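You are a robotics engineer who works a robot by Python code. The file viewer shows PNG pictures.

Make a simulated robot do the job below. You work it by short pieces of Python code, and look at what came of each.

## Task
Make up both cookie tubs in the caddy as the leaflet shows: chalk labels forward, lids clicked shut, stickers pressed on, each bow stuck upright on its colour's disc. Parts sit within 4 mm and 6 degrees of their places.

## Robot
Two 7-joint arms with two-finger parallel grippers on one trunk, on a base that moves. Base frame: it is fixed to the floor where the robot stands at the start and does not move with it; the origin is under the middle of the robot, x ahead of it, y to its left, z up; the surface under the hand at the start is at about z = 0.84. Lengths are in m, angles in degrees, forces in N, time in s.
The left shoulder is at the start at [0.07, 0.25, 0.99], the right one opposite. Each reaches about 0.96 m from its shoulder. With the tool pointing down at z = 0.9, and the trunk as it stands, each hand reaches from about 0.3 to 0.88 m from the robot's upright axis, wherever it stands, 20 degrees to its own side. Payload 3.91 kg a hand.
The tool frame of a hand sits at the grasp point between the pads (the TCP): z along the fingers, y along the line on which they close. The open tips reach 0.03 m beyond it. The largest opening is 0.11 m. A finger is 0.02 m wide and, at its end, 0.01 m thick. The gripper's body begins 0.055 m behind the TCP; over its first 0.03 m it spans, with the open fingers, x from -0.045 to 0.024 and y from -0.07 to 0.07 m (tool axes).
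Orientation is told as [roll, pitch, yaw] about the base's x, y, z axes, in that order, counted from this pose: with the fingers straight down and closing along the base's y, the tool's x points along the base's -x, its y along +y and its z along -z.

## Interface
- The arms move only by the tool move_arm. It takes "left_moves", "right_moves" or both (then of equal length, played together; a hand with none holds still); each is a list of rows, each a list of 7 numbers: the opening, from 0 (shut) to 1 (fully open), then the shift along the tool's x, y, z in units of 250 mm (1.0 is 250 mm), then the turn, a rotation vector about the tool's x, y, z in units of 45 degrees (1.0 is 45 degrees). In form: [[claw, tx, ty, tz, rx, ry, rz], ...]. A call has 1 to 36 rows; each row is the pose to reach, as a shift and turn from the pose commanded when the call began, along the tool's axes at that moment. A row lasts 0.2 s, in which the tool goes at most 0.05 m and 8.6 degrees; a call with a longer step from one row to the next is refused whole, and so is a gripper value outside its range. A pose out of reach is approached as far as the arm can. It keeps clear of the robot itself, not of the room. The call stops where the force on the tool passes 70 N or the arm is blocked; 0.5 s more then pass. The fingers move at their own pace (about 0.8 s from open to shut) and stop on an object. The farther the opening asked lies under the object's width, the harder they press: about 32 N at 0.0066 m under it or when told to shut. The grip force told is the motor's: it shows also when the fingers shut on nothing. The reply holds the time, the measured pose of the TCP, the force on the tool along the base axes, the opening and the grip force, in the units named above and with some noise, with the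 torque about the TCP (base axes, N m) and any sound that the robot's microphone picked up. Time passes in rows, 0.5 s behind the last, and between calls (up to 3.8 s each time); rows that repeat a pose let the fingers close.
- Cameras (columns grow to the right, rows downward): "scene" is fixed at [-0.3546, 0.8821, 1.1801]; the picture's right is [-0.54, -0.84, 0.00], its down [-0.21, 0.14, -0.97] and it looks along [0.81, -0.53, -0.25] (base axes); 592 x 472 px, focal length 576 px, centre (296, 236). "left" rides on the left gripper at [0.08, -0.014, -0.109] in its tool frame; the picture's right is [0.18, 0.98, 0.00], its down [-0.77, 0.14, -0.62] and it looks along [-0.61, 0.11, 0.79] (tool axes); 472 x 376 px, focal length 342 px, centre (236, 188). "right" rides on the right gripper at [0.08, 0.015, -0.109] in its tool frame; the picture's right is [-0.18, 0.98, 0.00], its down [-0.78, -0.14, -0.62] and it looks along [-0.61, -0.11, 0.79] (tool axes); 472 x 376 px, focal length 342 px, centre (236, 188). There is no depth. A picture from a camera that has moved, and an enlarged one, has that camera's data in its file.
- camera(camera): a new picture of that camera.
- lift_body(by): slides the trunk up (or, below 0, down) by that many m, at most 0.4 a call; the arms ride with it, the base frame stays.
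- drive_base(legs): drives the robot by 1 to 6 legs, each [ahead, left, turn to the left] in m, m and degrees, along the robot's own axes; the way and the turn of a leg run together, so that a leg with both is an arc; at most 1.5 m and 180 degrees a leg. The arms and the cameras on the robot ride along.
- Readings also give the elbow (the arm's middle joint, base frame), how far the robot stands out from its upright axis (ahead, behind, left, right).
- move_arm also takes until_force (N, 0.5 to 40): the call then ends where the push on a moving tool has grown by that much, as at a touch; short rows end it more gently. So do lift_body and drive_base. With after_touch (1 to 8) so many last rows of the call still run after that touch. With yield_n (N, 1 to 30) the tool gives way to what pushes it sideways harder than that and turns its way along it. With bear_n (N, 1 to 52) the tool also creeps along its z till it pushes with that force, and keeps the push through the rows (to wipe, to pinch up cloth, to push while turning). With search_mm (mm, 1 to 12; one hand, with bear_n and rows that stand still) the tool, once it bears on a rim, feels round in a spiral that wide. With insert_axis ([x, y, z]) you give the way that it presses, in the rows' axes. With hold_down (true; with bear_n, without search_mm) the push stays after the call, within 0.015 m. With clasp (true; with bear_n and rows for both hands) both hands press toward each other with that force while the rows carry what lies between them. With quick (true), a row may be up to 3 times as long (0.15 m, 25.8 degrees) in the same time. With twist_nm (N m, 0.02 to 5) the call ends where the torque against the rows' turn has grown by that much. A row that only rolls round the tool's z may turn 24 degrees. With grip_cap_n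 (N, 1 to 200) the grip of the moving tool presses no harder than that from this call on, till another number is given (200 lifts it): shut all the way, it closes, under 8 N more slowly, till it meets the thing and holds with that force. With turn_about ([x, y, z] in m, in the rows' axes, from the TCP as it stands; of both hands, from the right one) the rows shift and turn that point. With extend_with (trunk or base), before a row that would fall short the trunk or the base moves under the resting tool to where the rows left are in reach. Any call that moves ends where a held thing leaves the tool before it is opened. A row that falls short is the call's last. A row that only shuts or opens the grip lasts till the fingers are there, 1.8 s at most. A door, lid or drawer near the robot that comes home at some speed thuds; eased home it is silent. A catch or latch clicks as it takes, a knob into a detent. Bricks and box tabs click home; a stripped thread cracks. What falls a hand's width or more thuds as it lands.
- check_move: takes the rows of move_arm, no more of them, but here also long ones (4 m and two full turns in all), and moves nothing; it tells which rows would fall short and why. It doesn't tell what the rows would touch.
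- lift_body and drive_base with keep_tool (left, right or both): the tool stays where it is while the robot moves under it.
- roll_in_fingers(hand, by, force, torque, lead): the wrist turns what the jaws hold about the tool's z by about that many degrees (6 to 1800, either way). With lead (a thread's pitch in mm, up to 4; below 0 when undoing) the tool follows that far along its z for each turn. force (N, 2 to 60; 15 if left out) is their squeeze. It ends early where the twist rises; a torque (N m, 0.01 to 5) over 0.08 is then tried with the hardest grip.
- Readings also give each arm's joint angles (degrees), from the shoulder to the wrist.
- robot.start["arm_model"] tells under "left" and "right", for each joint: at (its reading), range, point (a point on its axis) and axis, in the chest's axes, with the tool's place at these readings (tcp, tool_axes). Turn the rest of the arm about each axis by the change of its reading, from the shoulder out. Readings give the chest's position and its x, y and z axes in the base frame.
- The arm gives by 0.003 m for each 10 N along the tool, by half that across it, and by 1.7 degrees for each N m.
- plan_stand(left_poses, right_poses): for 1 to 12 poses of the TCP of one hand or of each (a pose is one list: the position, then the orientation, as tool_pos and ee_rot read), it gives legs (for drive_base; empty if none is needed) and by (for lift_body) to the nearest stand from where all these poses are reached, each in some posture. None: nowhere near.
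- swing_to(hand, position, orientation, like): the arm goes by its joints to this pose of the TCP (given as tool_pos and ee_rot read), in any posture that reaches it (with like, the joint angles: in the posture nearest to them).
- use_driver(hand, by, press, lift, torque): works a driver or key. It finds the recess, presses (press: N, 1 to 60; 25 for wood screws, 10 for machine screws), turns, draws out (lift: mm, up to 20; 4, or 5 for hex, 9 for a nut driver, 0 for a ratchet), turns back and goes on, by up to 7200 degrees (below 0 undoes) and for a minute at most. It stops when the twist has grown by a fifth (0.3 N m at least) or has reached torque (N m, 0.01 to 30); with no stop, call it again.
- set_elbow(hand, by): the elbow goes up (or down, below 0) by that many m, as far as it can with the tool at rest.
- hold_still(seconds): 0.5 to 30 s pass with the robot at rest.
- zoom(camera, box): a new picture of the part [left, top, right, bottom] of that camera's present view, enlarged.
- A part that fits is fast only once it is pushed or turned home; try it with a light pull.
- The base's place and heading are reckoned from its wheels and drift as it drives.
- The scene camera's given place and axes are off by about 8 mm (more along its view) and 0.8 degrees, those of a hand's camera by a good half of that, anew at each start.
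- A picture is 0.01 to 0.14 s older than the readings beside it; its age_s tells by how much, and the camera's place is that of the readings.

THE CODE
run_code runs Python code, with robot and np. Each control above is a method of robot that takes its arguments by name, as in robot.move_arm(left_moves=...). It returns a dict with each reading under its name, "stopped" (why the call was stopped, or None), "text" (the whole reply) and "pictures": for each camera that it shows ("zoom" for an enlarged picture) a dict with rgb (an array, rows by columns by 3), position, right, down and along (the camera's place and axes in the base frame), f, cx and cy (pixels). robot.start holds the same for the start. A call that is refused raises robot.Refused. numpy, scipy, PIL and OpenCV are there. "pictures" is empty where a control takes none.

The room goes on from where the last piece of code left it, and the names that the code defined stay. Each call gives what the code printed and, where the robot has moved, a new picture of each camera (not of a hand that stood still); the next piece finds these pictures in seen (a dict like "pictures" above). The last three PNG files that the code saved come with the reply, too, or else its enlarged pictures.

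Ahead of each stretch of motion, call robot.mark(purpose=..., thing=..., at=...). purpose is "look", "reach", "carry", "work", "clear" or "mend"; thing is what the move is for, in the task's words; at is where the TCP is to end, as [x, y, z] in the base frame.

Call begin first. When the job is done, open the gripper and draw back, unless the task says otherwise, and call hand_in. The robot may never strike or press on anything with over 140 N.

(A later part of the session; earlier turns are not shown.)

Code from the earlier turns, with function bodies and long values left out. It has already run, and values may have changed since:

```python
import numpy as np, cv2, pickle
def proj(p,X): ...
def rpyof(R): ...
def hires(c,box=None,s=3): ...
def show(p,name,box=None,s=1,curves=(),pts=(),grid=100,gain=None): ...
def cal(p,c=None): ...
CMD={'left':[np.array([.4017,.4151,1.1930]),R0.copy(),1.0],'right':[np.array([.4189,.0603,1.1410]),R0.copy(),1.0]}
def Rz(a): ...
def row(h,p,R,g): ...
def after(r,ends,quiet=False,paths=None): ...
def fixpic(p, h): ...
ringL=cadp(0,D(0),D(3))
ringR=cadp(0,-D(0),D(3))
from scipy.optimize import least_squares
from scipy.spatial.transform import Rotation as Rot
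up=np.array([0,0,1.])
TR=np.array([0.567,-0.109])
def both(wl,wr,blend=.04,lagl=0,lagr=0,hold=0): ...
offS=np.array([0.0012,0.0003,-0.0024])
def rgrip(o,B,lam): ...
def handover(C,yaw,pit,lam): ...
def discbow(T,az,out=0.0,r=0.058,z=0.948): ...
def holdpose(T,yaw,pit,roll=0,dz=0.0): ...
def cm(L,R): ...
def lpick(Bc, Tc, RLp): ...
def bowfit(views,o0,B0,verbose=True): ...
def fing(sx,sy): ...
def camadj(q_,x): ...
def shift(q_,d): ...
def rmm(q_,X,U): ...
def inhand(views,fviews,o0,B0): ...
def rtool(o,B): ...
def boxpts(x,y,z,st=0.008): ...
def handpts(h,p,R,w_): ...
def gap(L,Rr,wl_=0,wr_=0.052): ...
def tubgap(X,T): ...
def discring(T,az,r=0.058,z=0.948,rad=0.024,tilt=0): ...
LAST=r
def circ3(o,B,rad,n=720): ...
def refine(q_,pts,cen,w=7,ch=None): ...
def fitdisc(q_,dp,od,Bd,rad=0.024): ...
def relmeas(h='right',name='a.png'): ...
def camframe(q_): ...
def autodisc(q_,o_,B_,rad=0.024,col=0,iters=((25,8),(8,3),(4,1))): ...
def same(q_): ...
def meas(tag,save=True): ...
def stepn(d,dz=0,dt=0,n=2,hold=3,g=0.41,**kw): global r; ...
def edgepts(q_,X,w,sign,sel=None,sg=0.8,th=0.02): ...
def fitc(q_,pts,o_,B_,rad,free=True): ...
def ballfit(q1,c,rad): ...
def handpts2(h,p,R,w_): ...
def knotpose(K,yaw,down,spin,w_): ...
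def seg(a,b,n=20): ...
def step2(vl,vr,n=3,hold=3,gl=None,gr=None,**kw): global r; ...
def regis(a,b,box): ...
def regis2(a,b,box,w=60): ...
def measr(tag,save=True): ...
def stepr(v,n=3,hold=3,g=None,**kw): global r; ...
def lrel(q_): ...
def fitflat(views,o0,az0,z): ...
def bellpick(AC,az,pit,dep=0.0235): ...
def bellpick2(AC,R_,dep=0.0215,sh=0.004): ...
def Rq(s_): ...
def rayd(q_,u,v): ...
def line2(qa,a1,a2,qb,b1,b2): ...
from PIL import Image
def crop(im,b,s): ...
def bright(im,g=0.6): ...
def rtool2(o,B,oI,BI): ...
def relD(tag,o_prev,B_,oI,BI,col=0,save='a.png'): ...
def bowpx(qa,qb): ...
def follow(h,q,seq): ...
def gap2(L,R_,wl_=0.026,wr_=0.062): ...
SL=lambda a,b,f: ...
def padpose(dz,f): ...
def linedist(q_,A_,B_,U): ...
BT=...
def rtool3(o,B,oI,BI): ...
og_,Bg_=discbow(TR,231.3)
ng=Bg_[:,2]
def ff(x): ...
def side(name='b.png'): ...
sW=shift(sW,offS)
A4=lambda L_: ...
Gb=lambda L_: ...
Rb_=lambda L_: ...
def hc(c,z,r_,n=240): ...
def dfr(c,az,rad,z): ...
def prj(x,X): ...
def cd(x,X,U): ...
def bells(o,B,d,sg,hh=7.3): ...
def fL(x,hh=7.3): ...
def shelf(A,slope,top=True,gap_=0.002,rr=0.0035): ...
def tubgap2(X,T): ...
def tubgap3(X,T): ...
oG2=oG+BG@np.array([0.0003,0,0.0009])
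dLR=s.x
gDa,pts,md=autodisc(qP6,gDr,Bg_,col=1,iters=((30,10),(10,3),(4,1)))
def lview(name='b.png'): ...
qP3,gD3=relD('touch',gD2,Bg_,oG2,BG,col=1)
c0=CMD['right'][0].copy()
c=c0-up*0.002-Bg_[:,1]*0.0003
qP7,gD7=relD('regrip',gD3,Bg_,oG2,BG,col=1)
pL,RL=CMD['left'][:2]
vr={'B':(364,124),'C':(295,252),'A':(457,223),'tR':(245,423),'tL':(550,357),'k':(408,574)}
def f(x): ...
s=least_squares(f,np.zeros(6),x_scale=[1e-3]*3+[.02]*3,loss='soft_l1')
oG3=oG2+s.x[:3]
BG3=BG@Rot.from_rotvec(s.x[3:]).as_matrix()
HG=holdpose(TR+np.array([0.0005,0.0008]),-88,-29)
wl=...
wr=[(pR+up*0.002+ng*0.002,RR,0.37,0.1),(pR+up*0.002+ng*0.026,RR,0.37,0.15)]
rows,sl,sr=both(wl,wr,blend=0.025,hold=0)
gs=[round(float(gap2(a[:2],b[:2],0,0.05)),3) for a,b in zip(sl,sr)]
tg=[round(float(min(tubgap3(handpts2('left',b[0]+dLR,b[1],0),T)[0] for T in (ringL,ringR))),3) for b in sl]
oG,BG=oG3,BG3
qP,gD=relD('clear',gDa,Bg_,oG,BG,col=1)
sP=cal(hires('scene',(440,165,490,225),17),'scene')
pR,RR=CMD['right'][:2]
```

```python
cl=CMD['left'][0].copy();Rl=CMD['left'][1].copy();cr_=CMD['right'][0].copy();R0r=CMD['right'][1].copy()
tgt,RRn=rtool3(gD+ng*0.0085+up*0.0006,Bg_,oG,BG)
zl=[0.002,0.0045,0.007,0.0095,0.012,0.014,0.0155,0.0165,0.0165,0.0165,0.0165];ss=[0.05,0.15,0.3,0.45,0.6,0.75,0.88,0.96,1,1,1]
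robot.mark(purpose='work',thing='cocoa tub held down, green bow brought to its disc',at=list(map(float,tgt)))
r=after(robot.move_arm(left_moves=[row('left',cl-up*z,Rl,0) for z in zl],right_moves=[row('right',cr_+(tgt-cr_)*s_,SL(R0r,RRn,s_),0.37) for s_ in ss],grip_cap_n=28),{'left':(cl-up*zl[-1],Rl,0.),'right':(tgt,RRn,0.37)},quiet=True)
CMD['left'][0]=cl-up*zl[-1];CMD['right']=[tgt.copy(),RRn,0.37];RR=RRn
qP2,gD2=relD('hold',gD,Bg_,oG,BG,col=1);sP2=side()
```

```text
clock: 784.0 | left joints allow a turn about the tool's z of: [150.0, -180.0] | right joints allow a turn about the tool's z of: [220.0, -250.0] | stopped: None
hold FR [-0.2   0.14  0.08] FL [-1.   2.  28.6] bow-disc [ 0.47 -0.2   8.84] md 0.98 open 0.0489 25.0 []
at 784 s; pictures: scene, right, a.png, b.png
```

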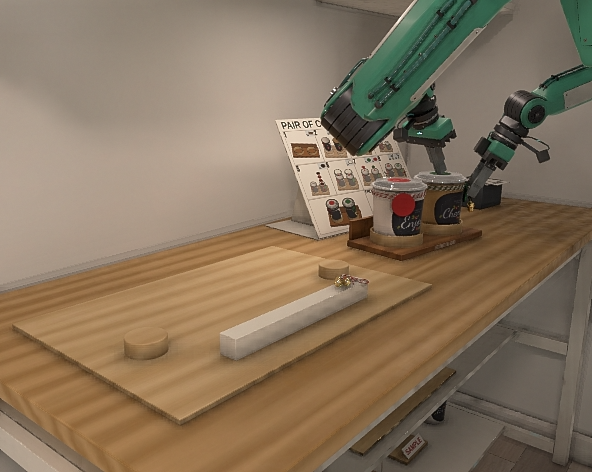

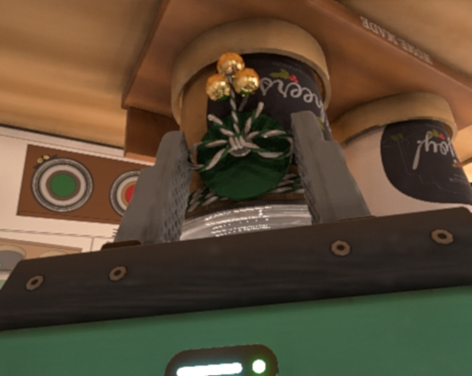

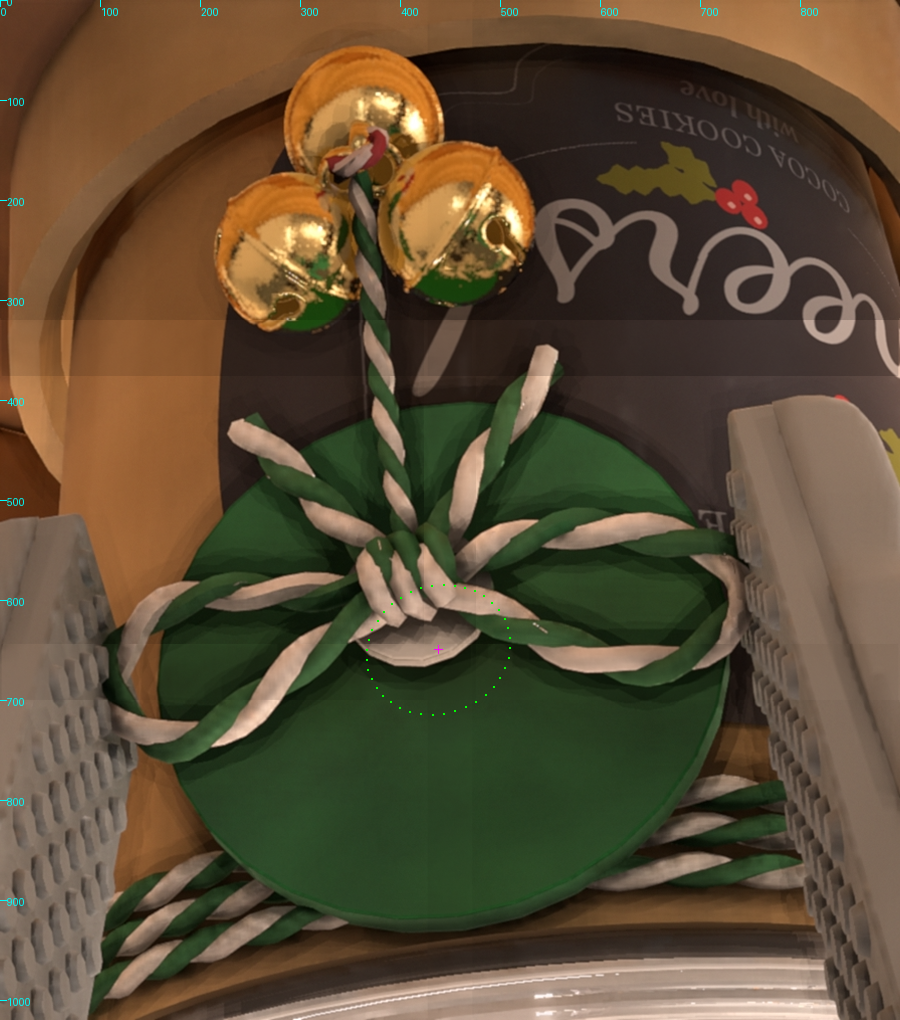

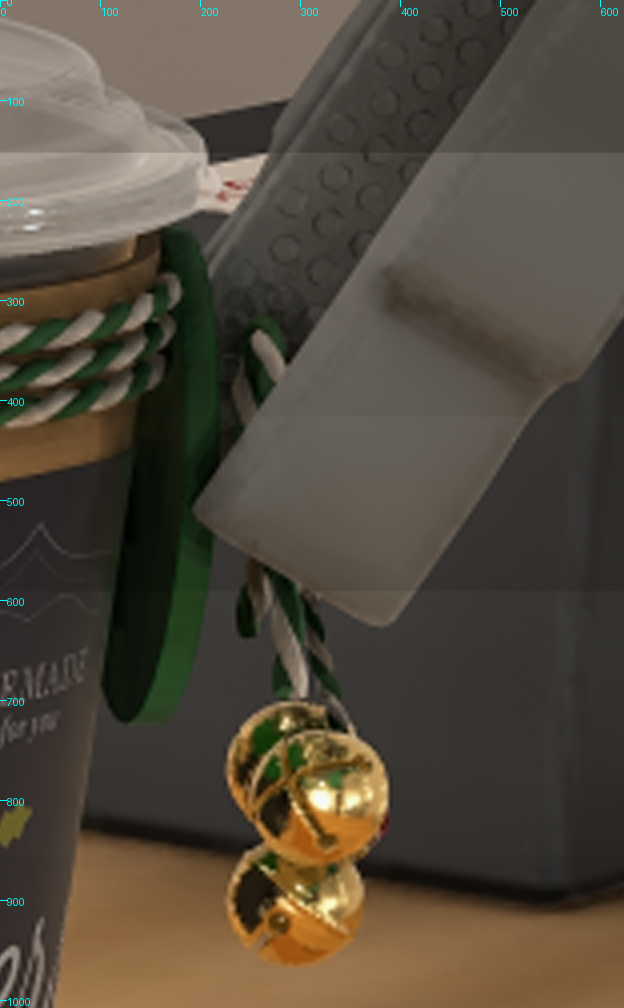

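```python
c=CMD['right'][0].copy();R_=CMD['right'][1].copy()
c1=c+Bg_@np.array([-0.0008,0.0002,-0.0055])
ax=gD2-ng*0.058
def turned(p_,R_,a): Q=Rz(a);return ax+Q@(p_-ax),Q@R_
sr=[(c+(c1-c)*f_,R_,0.37) for f_ in (0.25,0.6,0.9,1)]+[(*turned(c1,R_,a),0.37) for a in (0.8,2.5,4.5,6.5,8.3,9.6,10.2,10.2,9.9,9.8,9.8,9.8)]
robot.mark(purpose='work',thing='brown sleeve turned to its inner tub, for the green bow',at=list(map(float,sr[-1][0])))
r=after(robot.move_arm(right_moves=[row('right',*x) for x in sr]),{'right':sr[-1]},quiet=True);CMD['right']=[sr[-1][0].copy(),sr[-1][1].copy(),0.37];RR=sr[-1][1].copy()
Bg3=Rz(9.8)@Bg_;gD3=ax+Rz(9.8)@(gD2-ax)
qP3,gD3=relD('turned',gD3,Bg3,oG,BG,col=1);sP3=side()
```

```text
clock: 787.3 | right joints allow a turn about the tool's z of: [230.0, -230.0] | stopped: None
turned FR [ 0.86  5.14 -0.45] FL [-0.7  0.2 27. ] bow-disc [1.57 0.02 3.15] md 1.4 open 0.0491 24.8 []
at 787 s; pictures: scene, right, a.png, b.png
```

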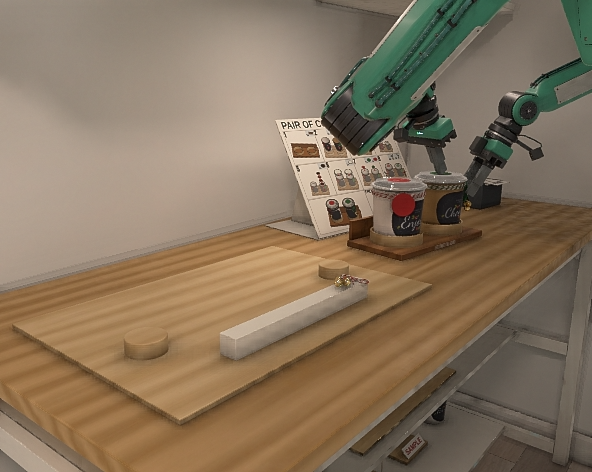

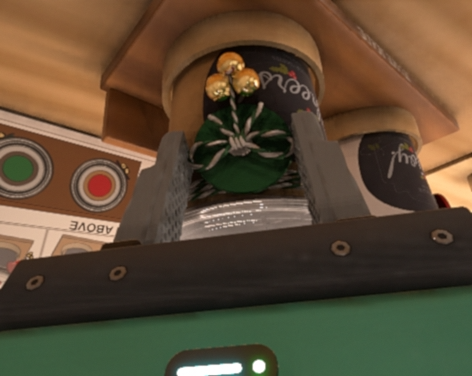

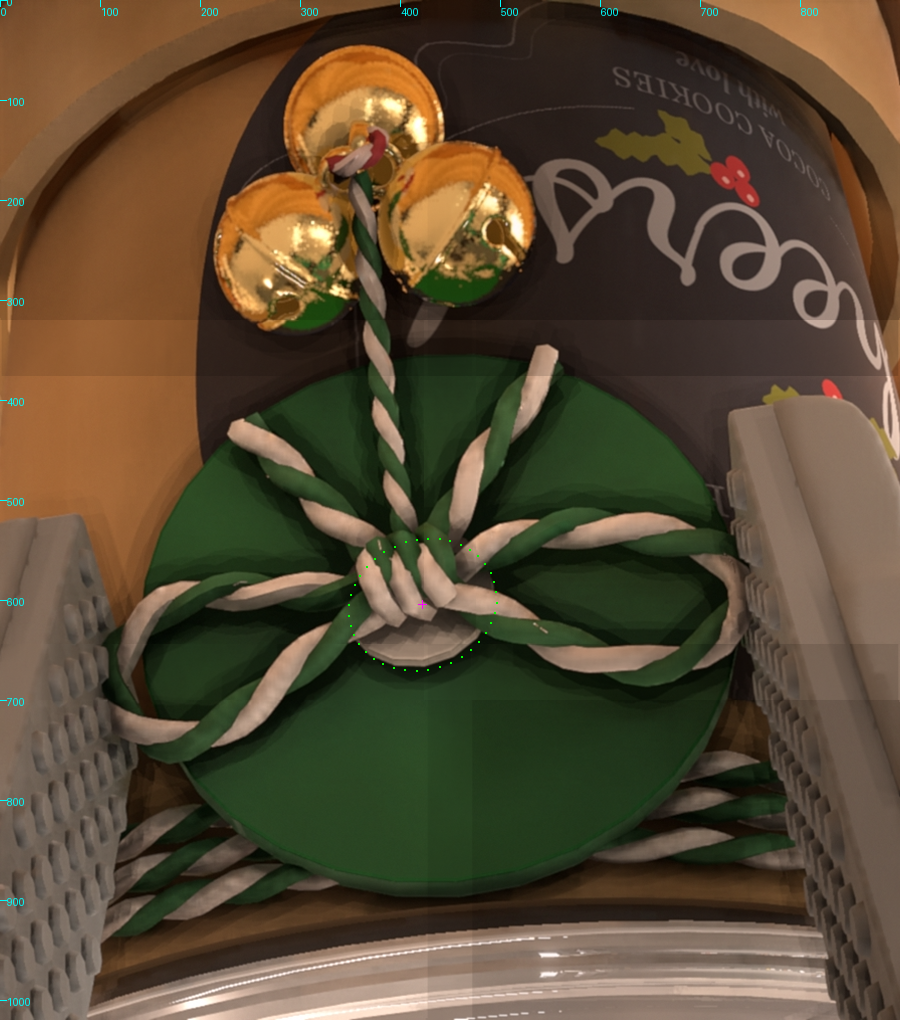

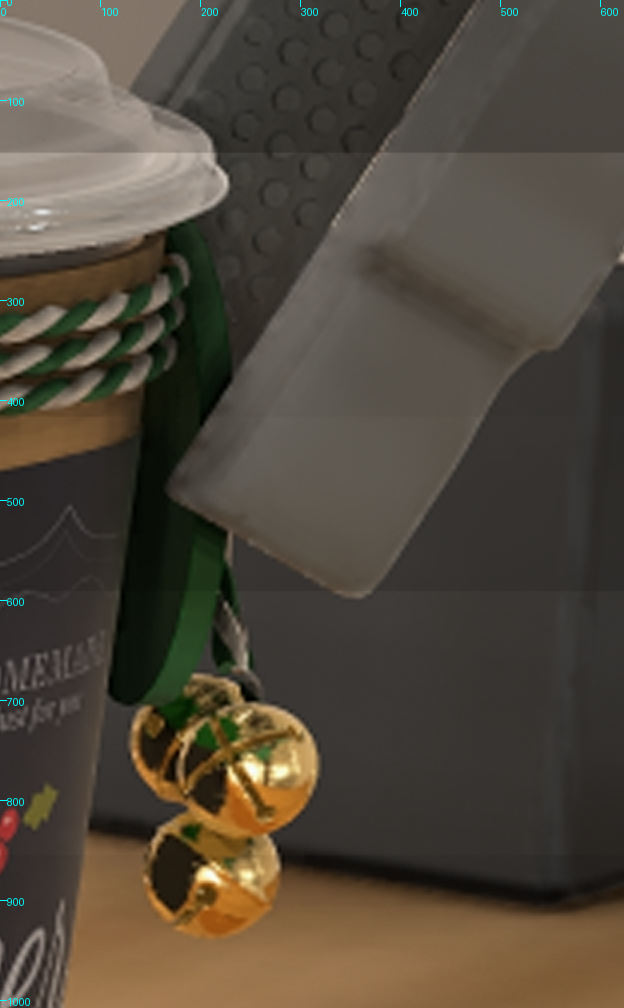

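```python
print(LAST['right_tool_pos'],CMD['right'][0],LAST['right_ee_rot'],rpyof(CMD['right'][1]),LAST['right_torque'],LAST['left_torque'])
sW2=shift(cal(hires('scene',(360,165,480,255),9),'scene'),offS)
Image.fromarray(np.hstack([sW['rgb'][:700,450:1080],sW2['rgb'][:700,450:1080]])).save('/tmp/a.png')
qW2=cal(fixpic(hires('right',(145,0,345,240),4),'right'),'right');show(qW2,'b.png')
qLw=hires('left',(90,0,390,200),4);show(qLw,'c.png')
```

```text
[0.5312, -0.1729, 0.9721] [ 0.5331 -0.1736  0.9693] [-1.0, -29.2, 59.9] [ -1.0056 -29.1116  59.4016] [0.1, 0.12, 0.07] [-0.19, 0.03, 0.06]
at 787 s; pictures: a.png, b.png, c.png
```

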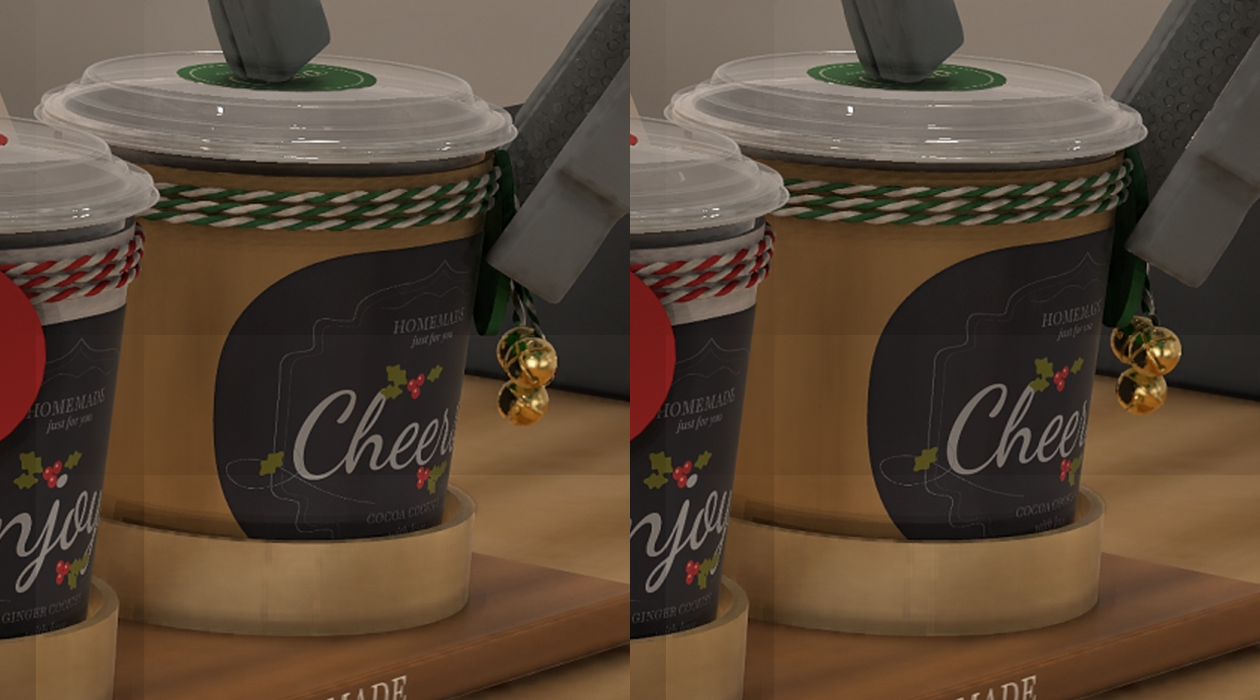

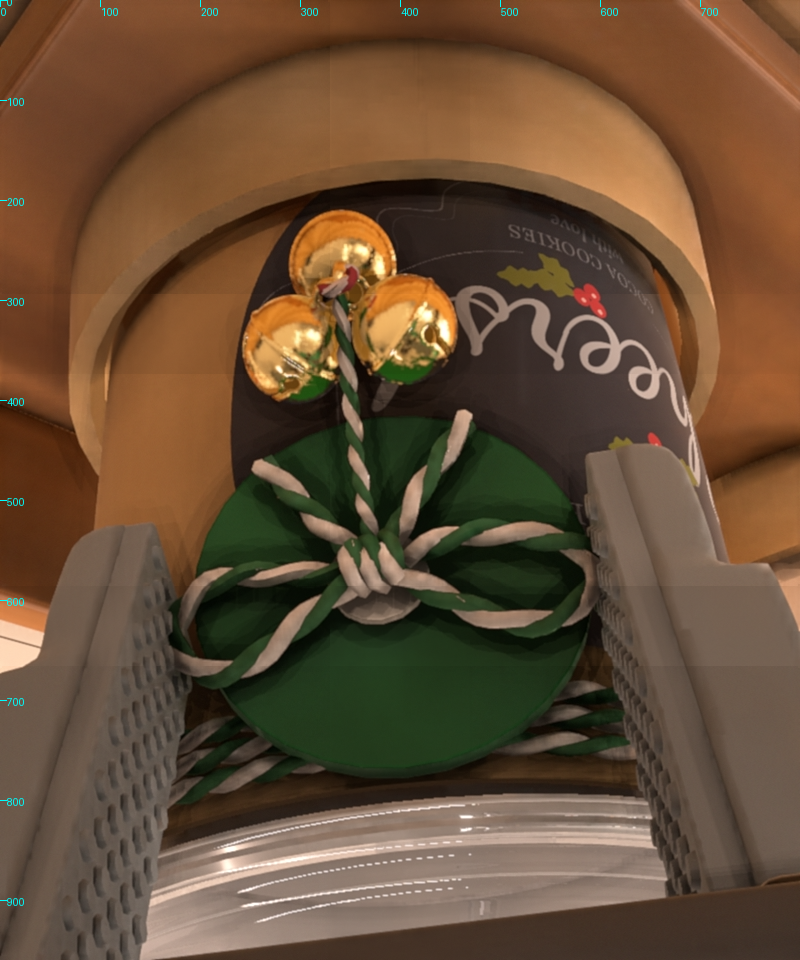

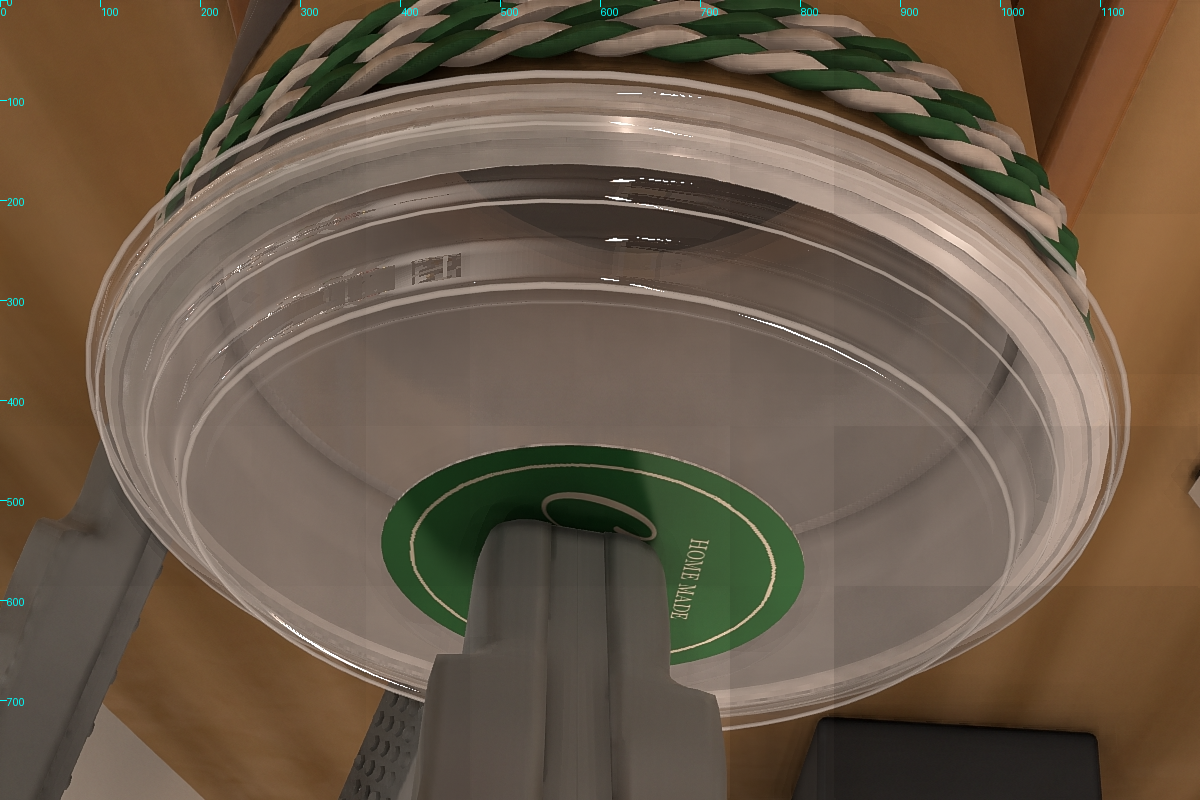

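```python
Bg3=Rz(7.5)@Bg_;n3=Bg3[:,2]
c=CMD['right'][0].copy();R_=CMD['right'][1].copy();pad=c+R_@oG
def pp3(dt,du,dn,a):
    Rn=Rz(a)@R_;return (pad+Bg3@np.array([du,dt,-dn])-Rn@oG,Rn,0.37)
sr=[pp3(*v_) for v_ in ((0.0008,-0.0004,0,-1),(0.0014,-0.0008,0.0005,-2),(0.0014,-0.001,0.0015,-2),(0.0014,-0.001,0.0026,-2),(0.0014,-0.001,0.0038,-2),(0.0014,-0.001,0.005,-2))];sr+=[sr[-1]]*4
robot.mark(purpose='work',thing='green bow',at=list(map(float,sr[-1][0]-n3*0.006)))
r=after(robot.move_arm(right_moves=[row('right',*x) for x in sr]),{'right':sr[-1]},quiet=True);CMD['right']=[sr[-1][0].copy(),sr[-1][1].copy(),0.37];RR=sr[-1][1].copy()
qP4,gD4=relD('press',gD3,Bg3,oG,BG,col=1);sP4=side();print(bowpx(qP2,qP4))
```

```text
clock: 789.5 | right joints allow a turn about the tool's z of: [230.0, -230.0] | stopped: None
press FR [1.39 1.86 3.85] FL [-0.5  1.8 27.7] bow-disc [-2.27  0.37 -2.52] md 1.6 open 0.0491 25.0 []
(array([ 0.8, -0.5]), array([-0.4, -0.5]), array([-0. , -0.4]))
at 790 s; pictures: scene, a.png, b.png
```

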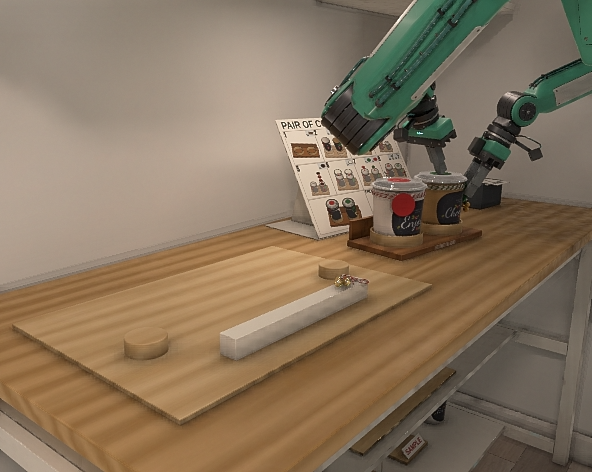

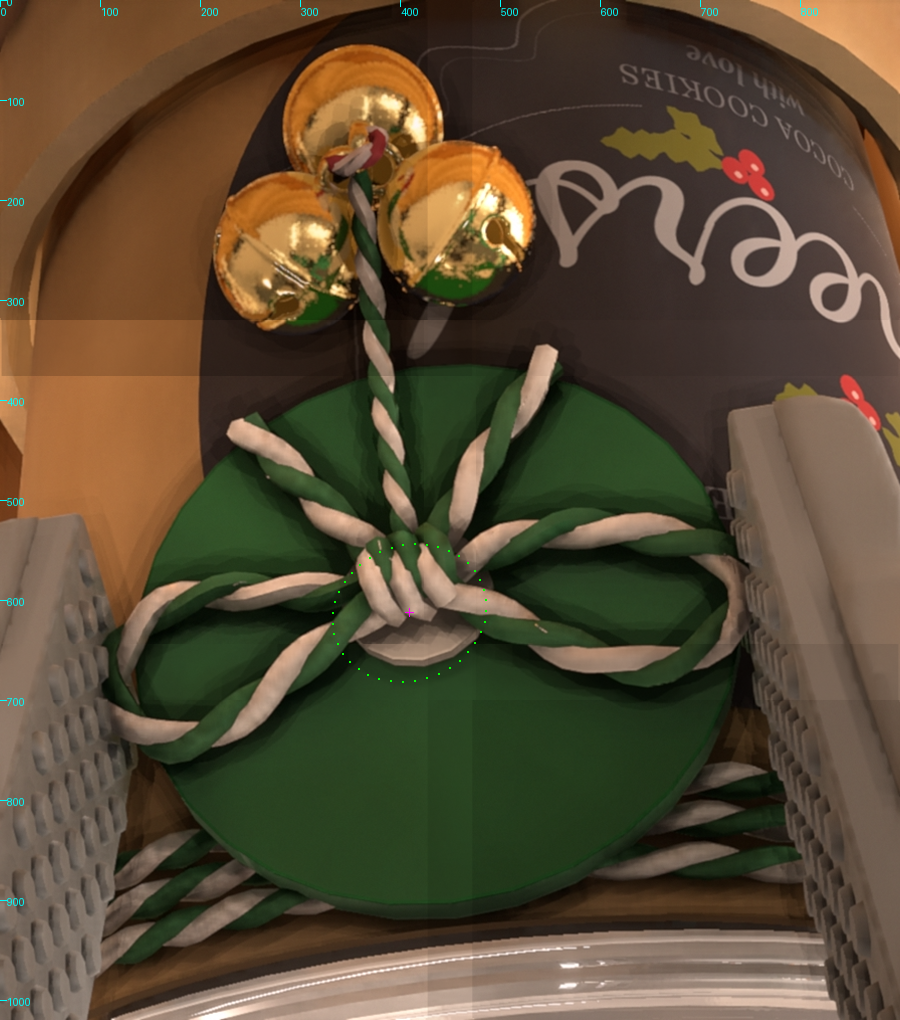

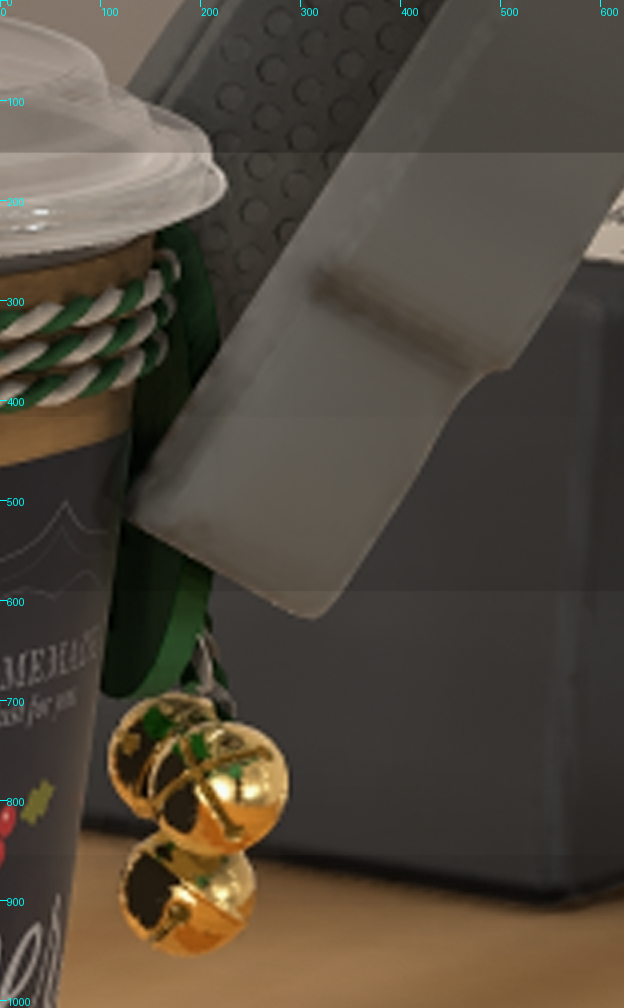

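```python
stepr(Bg3@np.array([0.001,0,-0.0065]),n=8,hold=28)
qP5,gD5=relD('press2',gD3,Bg3,oG,BG,col=1);sP5=side();print(bowpx(qP2,qP5))
r=robot.hold_still(seconds=3);LAST=r;print(r['right_force'],r['left_force'],[l for l in r['text'].split('\n') if not l.startswith(('left','right','chest','trunk','robot','stands','clock'))])
```

```text
clock: 796.8 | right joints allow a turn about the tool's z of: [230.0, -230.0] | stopped: None
press2 FR [ 1.74  3.48 16.09] FL [ 0.2  4.4 27.1] bow-disc [ 4.24  0.58 -3.46] md 1.18 open 0.0491 24.8 []
(array([ 0.6, -0.4]), array([-0.5, -0.9]), array([-0.2, -0.3]))
[-9.9, -11.5, 0.6] [0.0, 5.2, 27.1] []
at 800 s; pictures: scene, a.png, b.png
```

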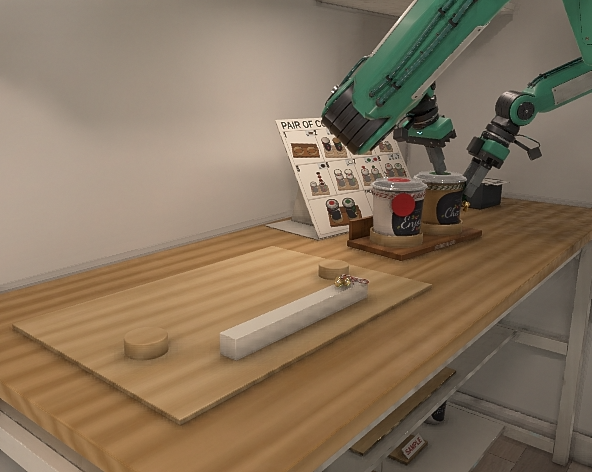

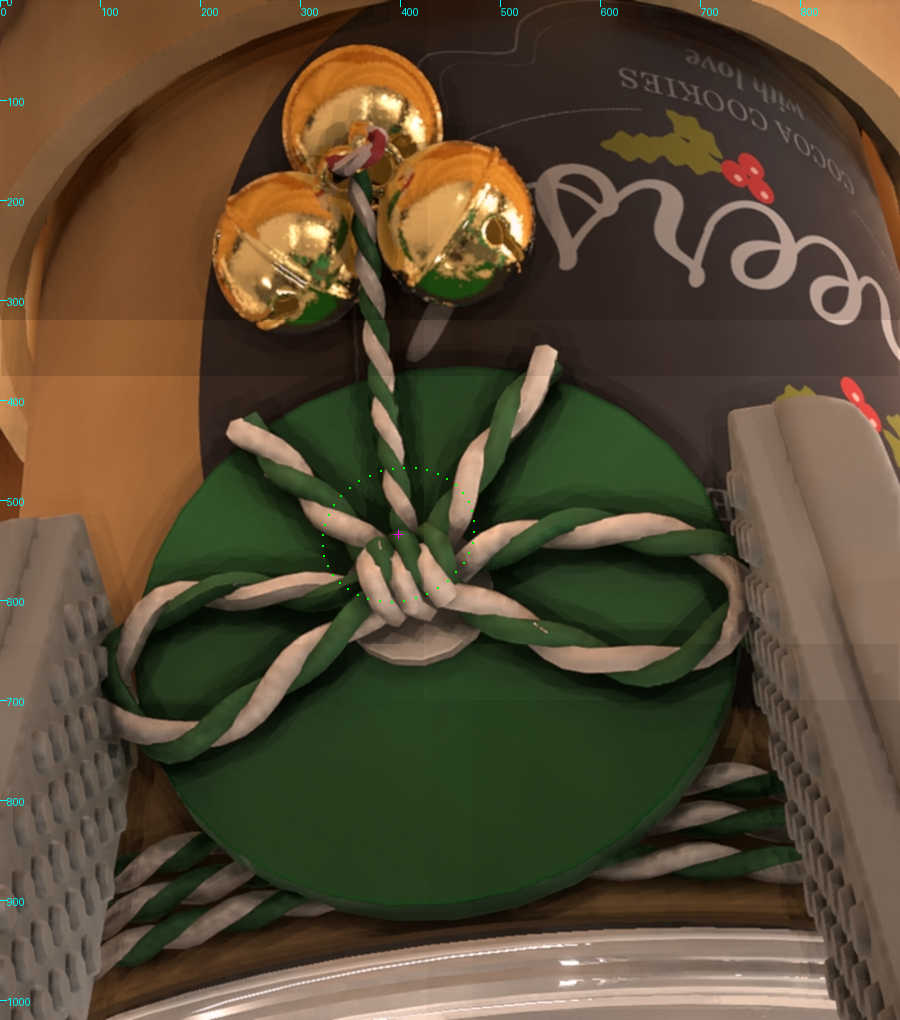

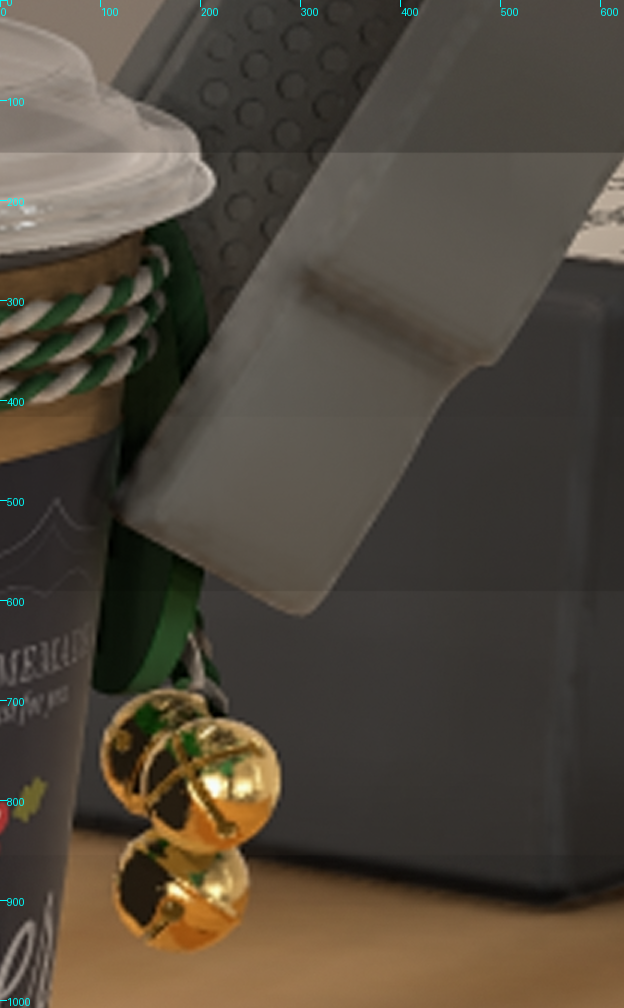

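```python
stepr(Bg3@np.array([-0.0005,0.0008,0.0075]),n=6,hold=3)
qP7,gD7=relD('eased',gD3,Bg3,oG,BG,col=1,save=None);sP7=side('c.png');print(bowpx(qP2,qP7))
stepr(Bg3@np.array([0.0,0,0.0015]),n=3,hold=4,grip_cap_n=4)
qP8,gD8=relD('slack',gD3,Bg3,oG,BG,col=1,save=None);print(bowpx(qP2,qP8))
stepr(Bg3@np.array([0.0,0,0.003]),n=4,hold=3)
qP9,gD9=relD('back',gD3,Bg3,oG,BG,col=1);sP9=side();print(bowpx(qP2,qP9))
```

```text
clock: 801.7 | right joints allow a turn about the tool's z of: [230.0, -230.0] | stopped: None
eased FR [0.13 0.97 2.04] FL [-1.2  1.9 27.5] bow-disc [-4.61 -0.73 -3.16] md 0.91 open 0.0491 24.5 []
(array([ 0.8, -0.3]), array([-0.3, -0.5]), array([-0.4, -1. ]))
clock: 803.2 | right joints allow a turn about the tool's z of: [230.0, -230.0] | stopped: None
slack FR [-0.16  0.07 -0.13] FL [-1.5  1.4 27.5] bow-disc [-6.89 -0.91 -8.05] md 0.93 open 0.0501 5.2 []
(array([ 1. , -0.1]), array([-0.2, -0.3]), array([-0.4, -1.1]))
clock: 804.7 | right joints allow a turn about the tool's z of: [230.0, -230.0] | stopped: None
back FR [-0.04 -0.37  0.02] FL [-1.   1.8 27.7] bow-disc [ 0.87 -0.27  3.76] md 0.42 open 0.0501 5.4 []
(array([0.4, 0.3]), array([-0.1, -0.1]), array([-0.5, -1.1]))
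at 805 s; pictures: scene, right, c.png, a.png, b.png
```

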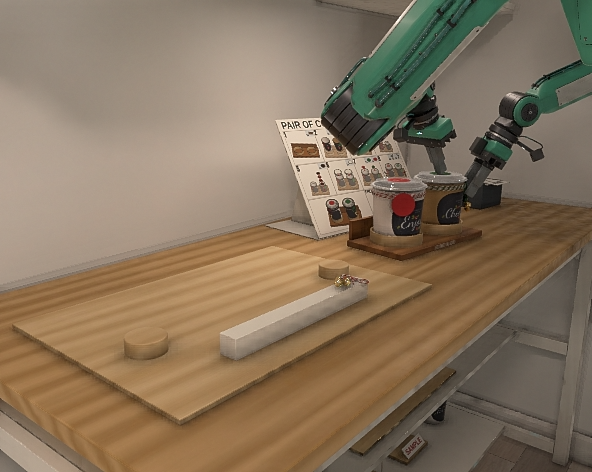

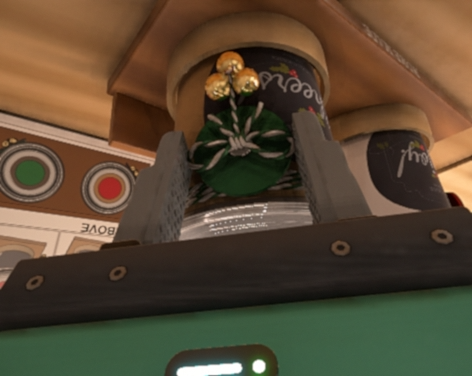

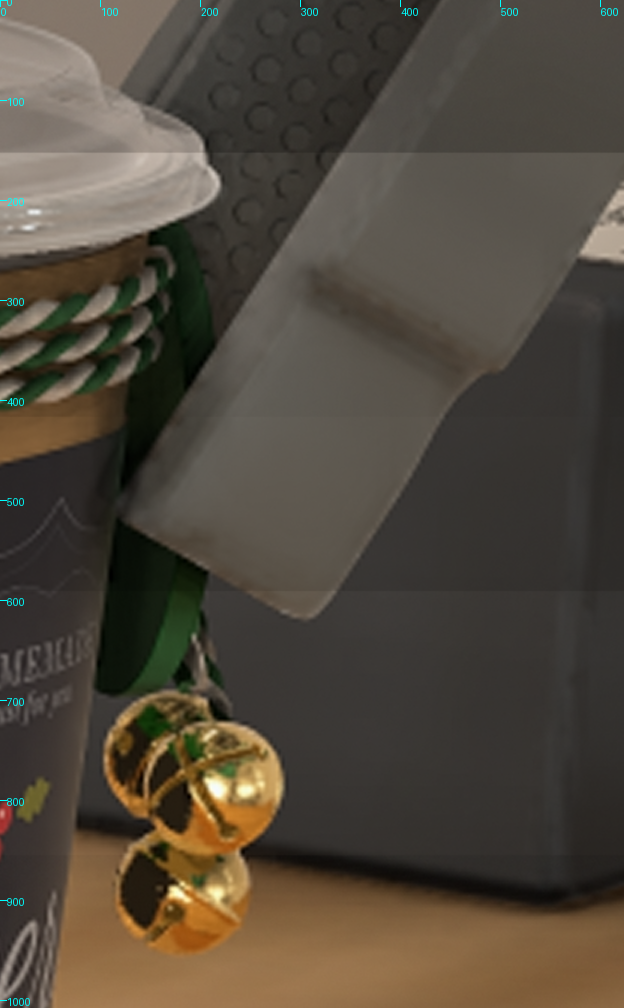

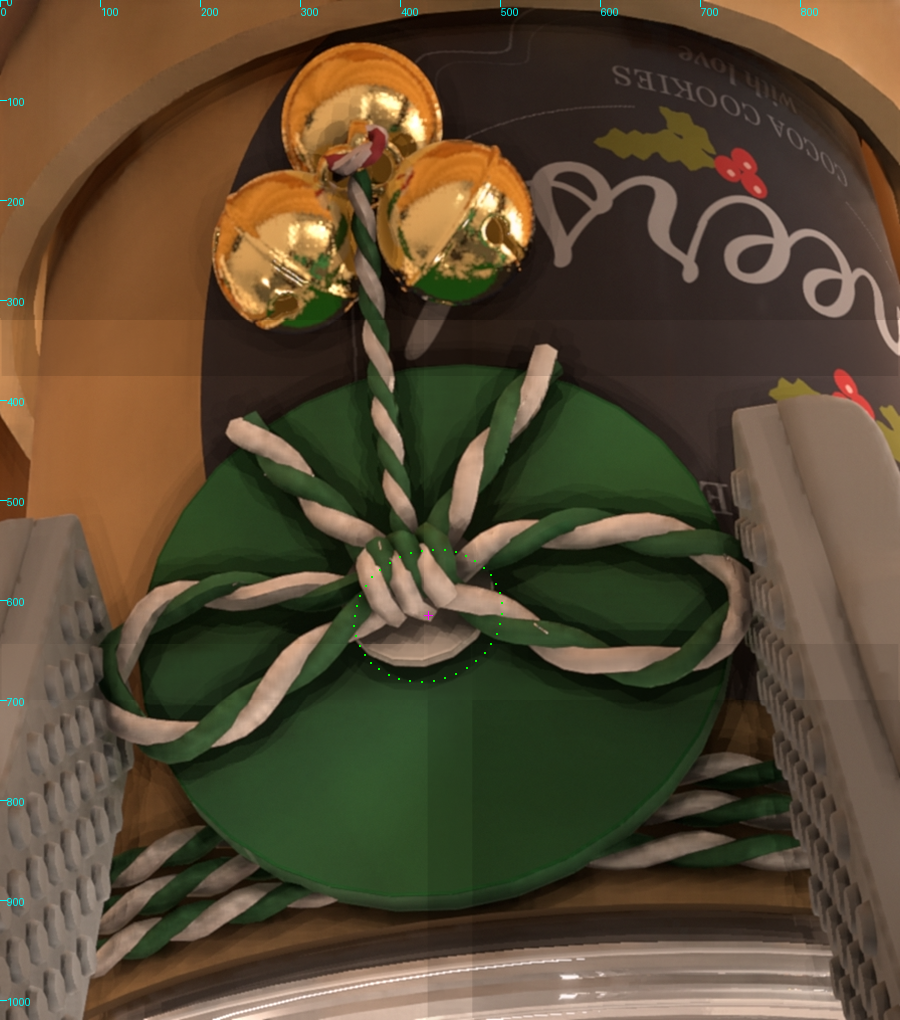

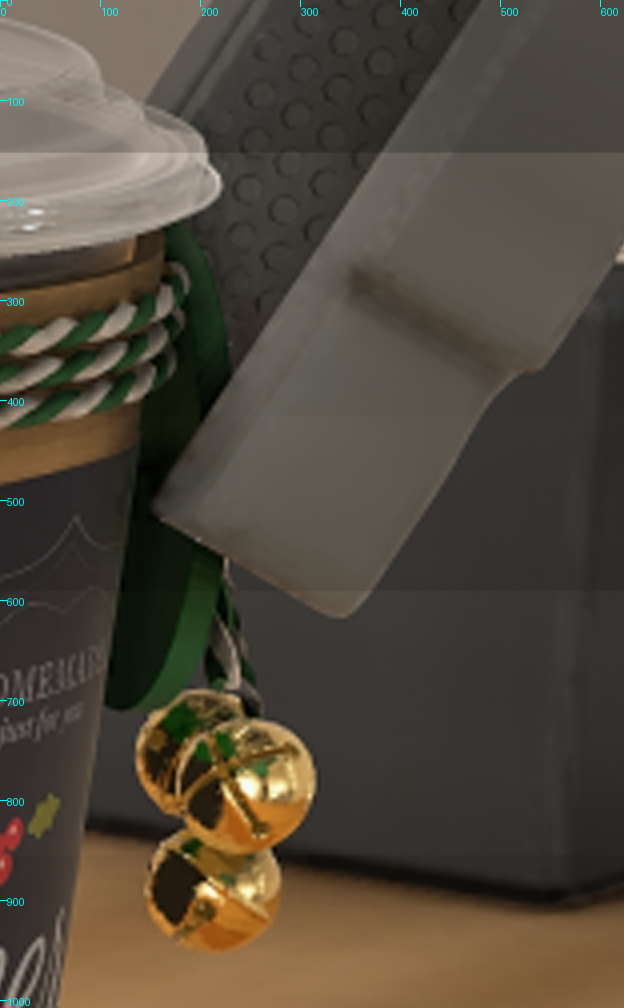

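```python
import linecache
from PIL import Image
r=robot.camera(camera='scene'); Image.fromarray(r['pictures']['scene']['rgb']).resize((1184,944),Image.LANCZOS).save('s0.png')
r=robot.camera(camera='right'); Image.fromarray(r['pictures']['right']['rgb']).resize((944,752),Image.LANCZOS).save('s1.png')
r=robot.camera(camera='left'); Image.fromarray(r['pictures']['left']['rgb']).resize((944,752),Image.LANCZOS).save('s2.png')
print(r['text'])
import os
print(os.getcwd(), sorted(os.listdir('.'))[:200])
```

```text
taken
/workdir/runs/start0 ['.link', '.mark', '.new', '.shown', 'a.png', 'b.png', 'c.png', 'now.json', 'pics', 'printed.txt', 's0.png', 's1.png', 's2.png', 'z1.png', 'z2.png', 'z3.png']
at 805 s; pictures: s0.png, s1.png, s2.png
```

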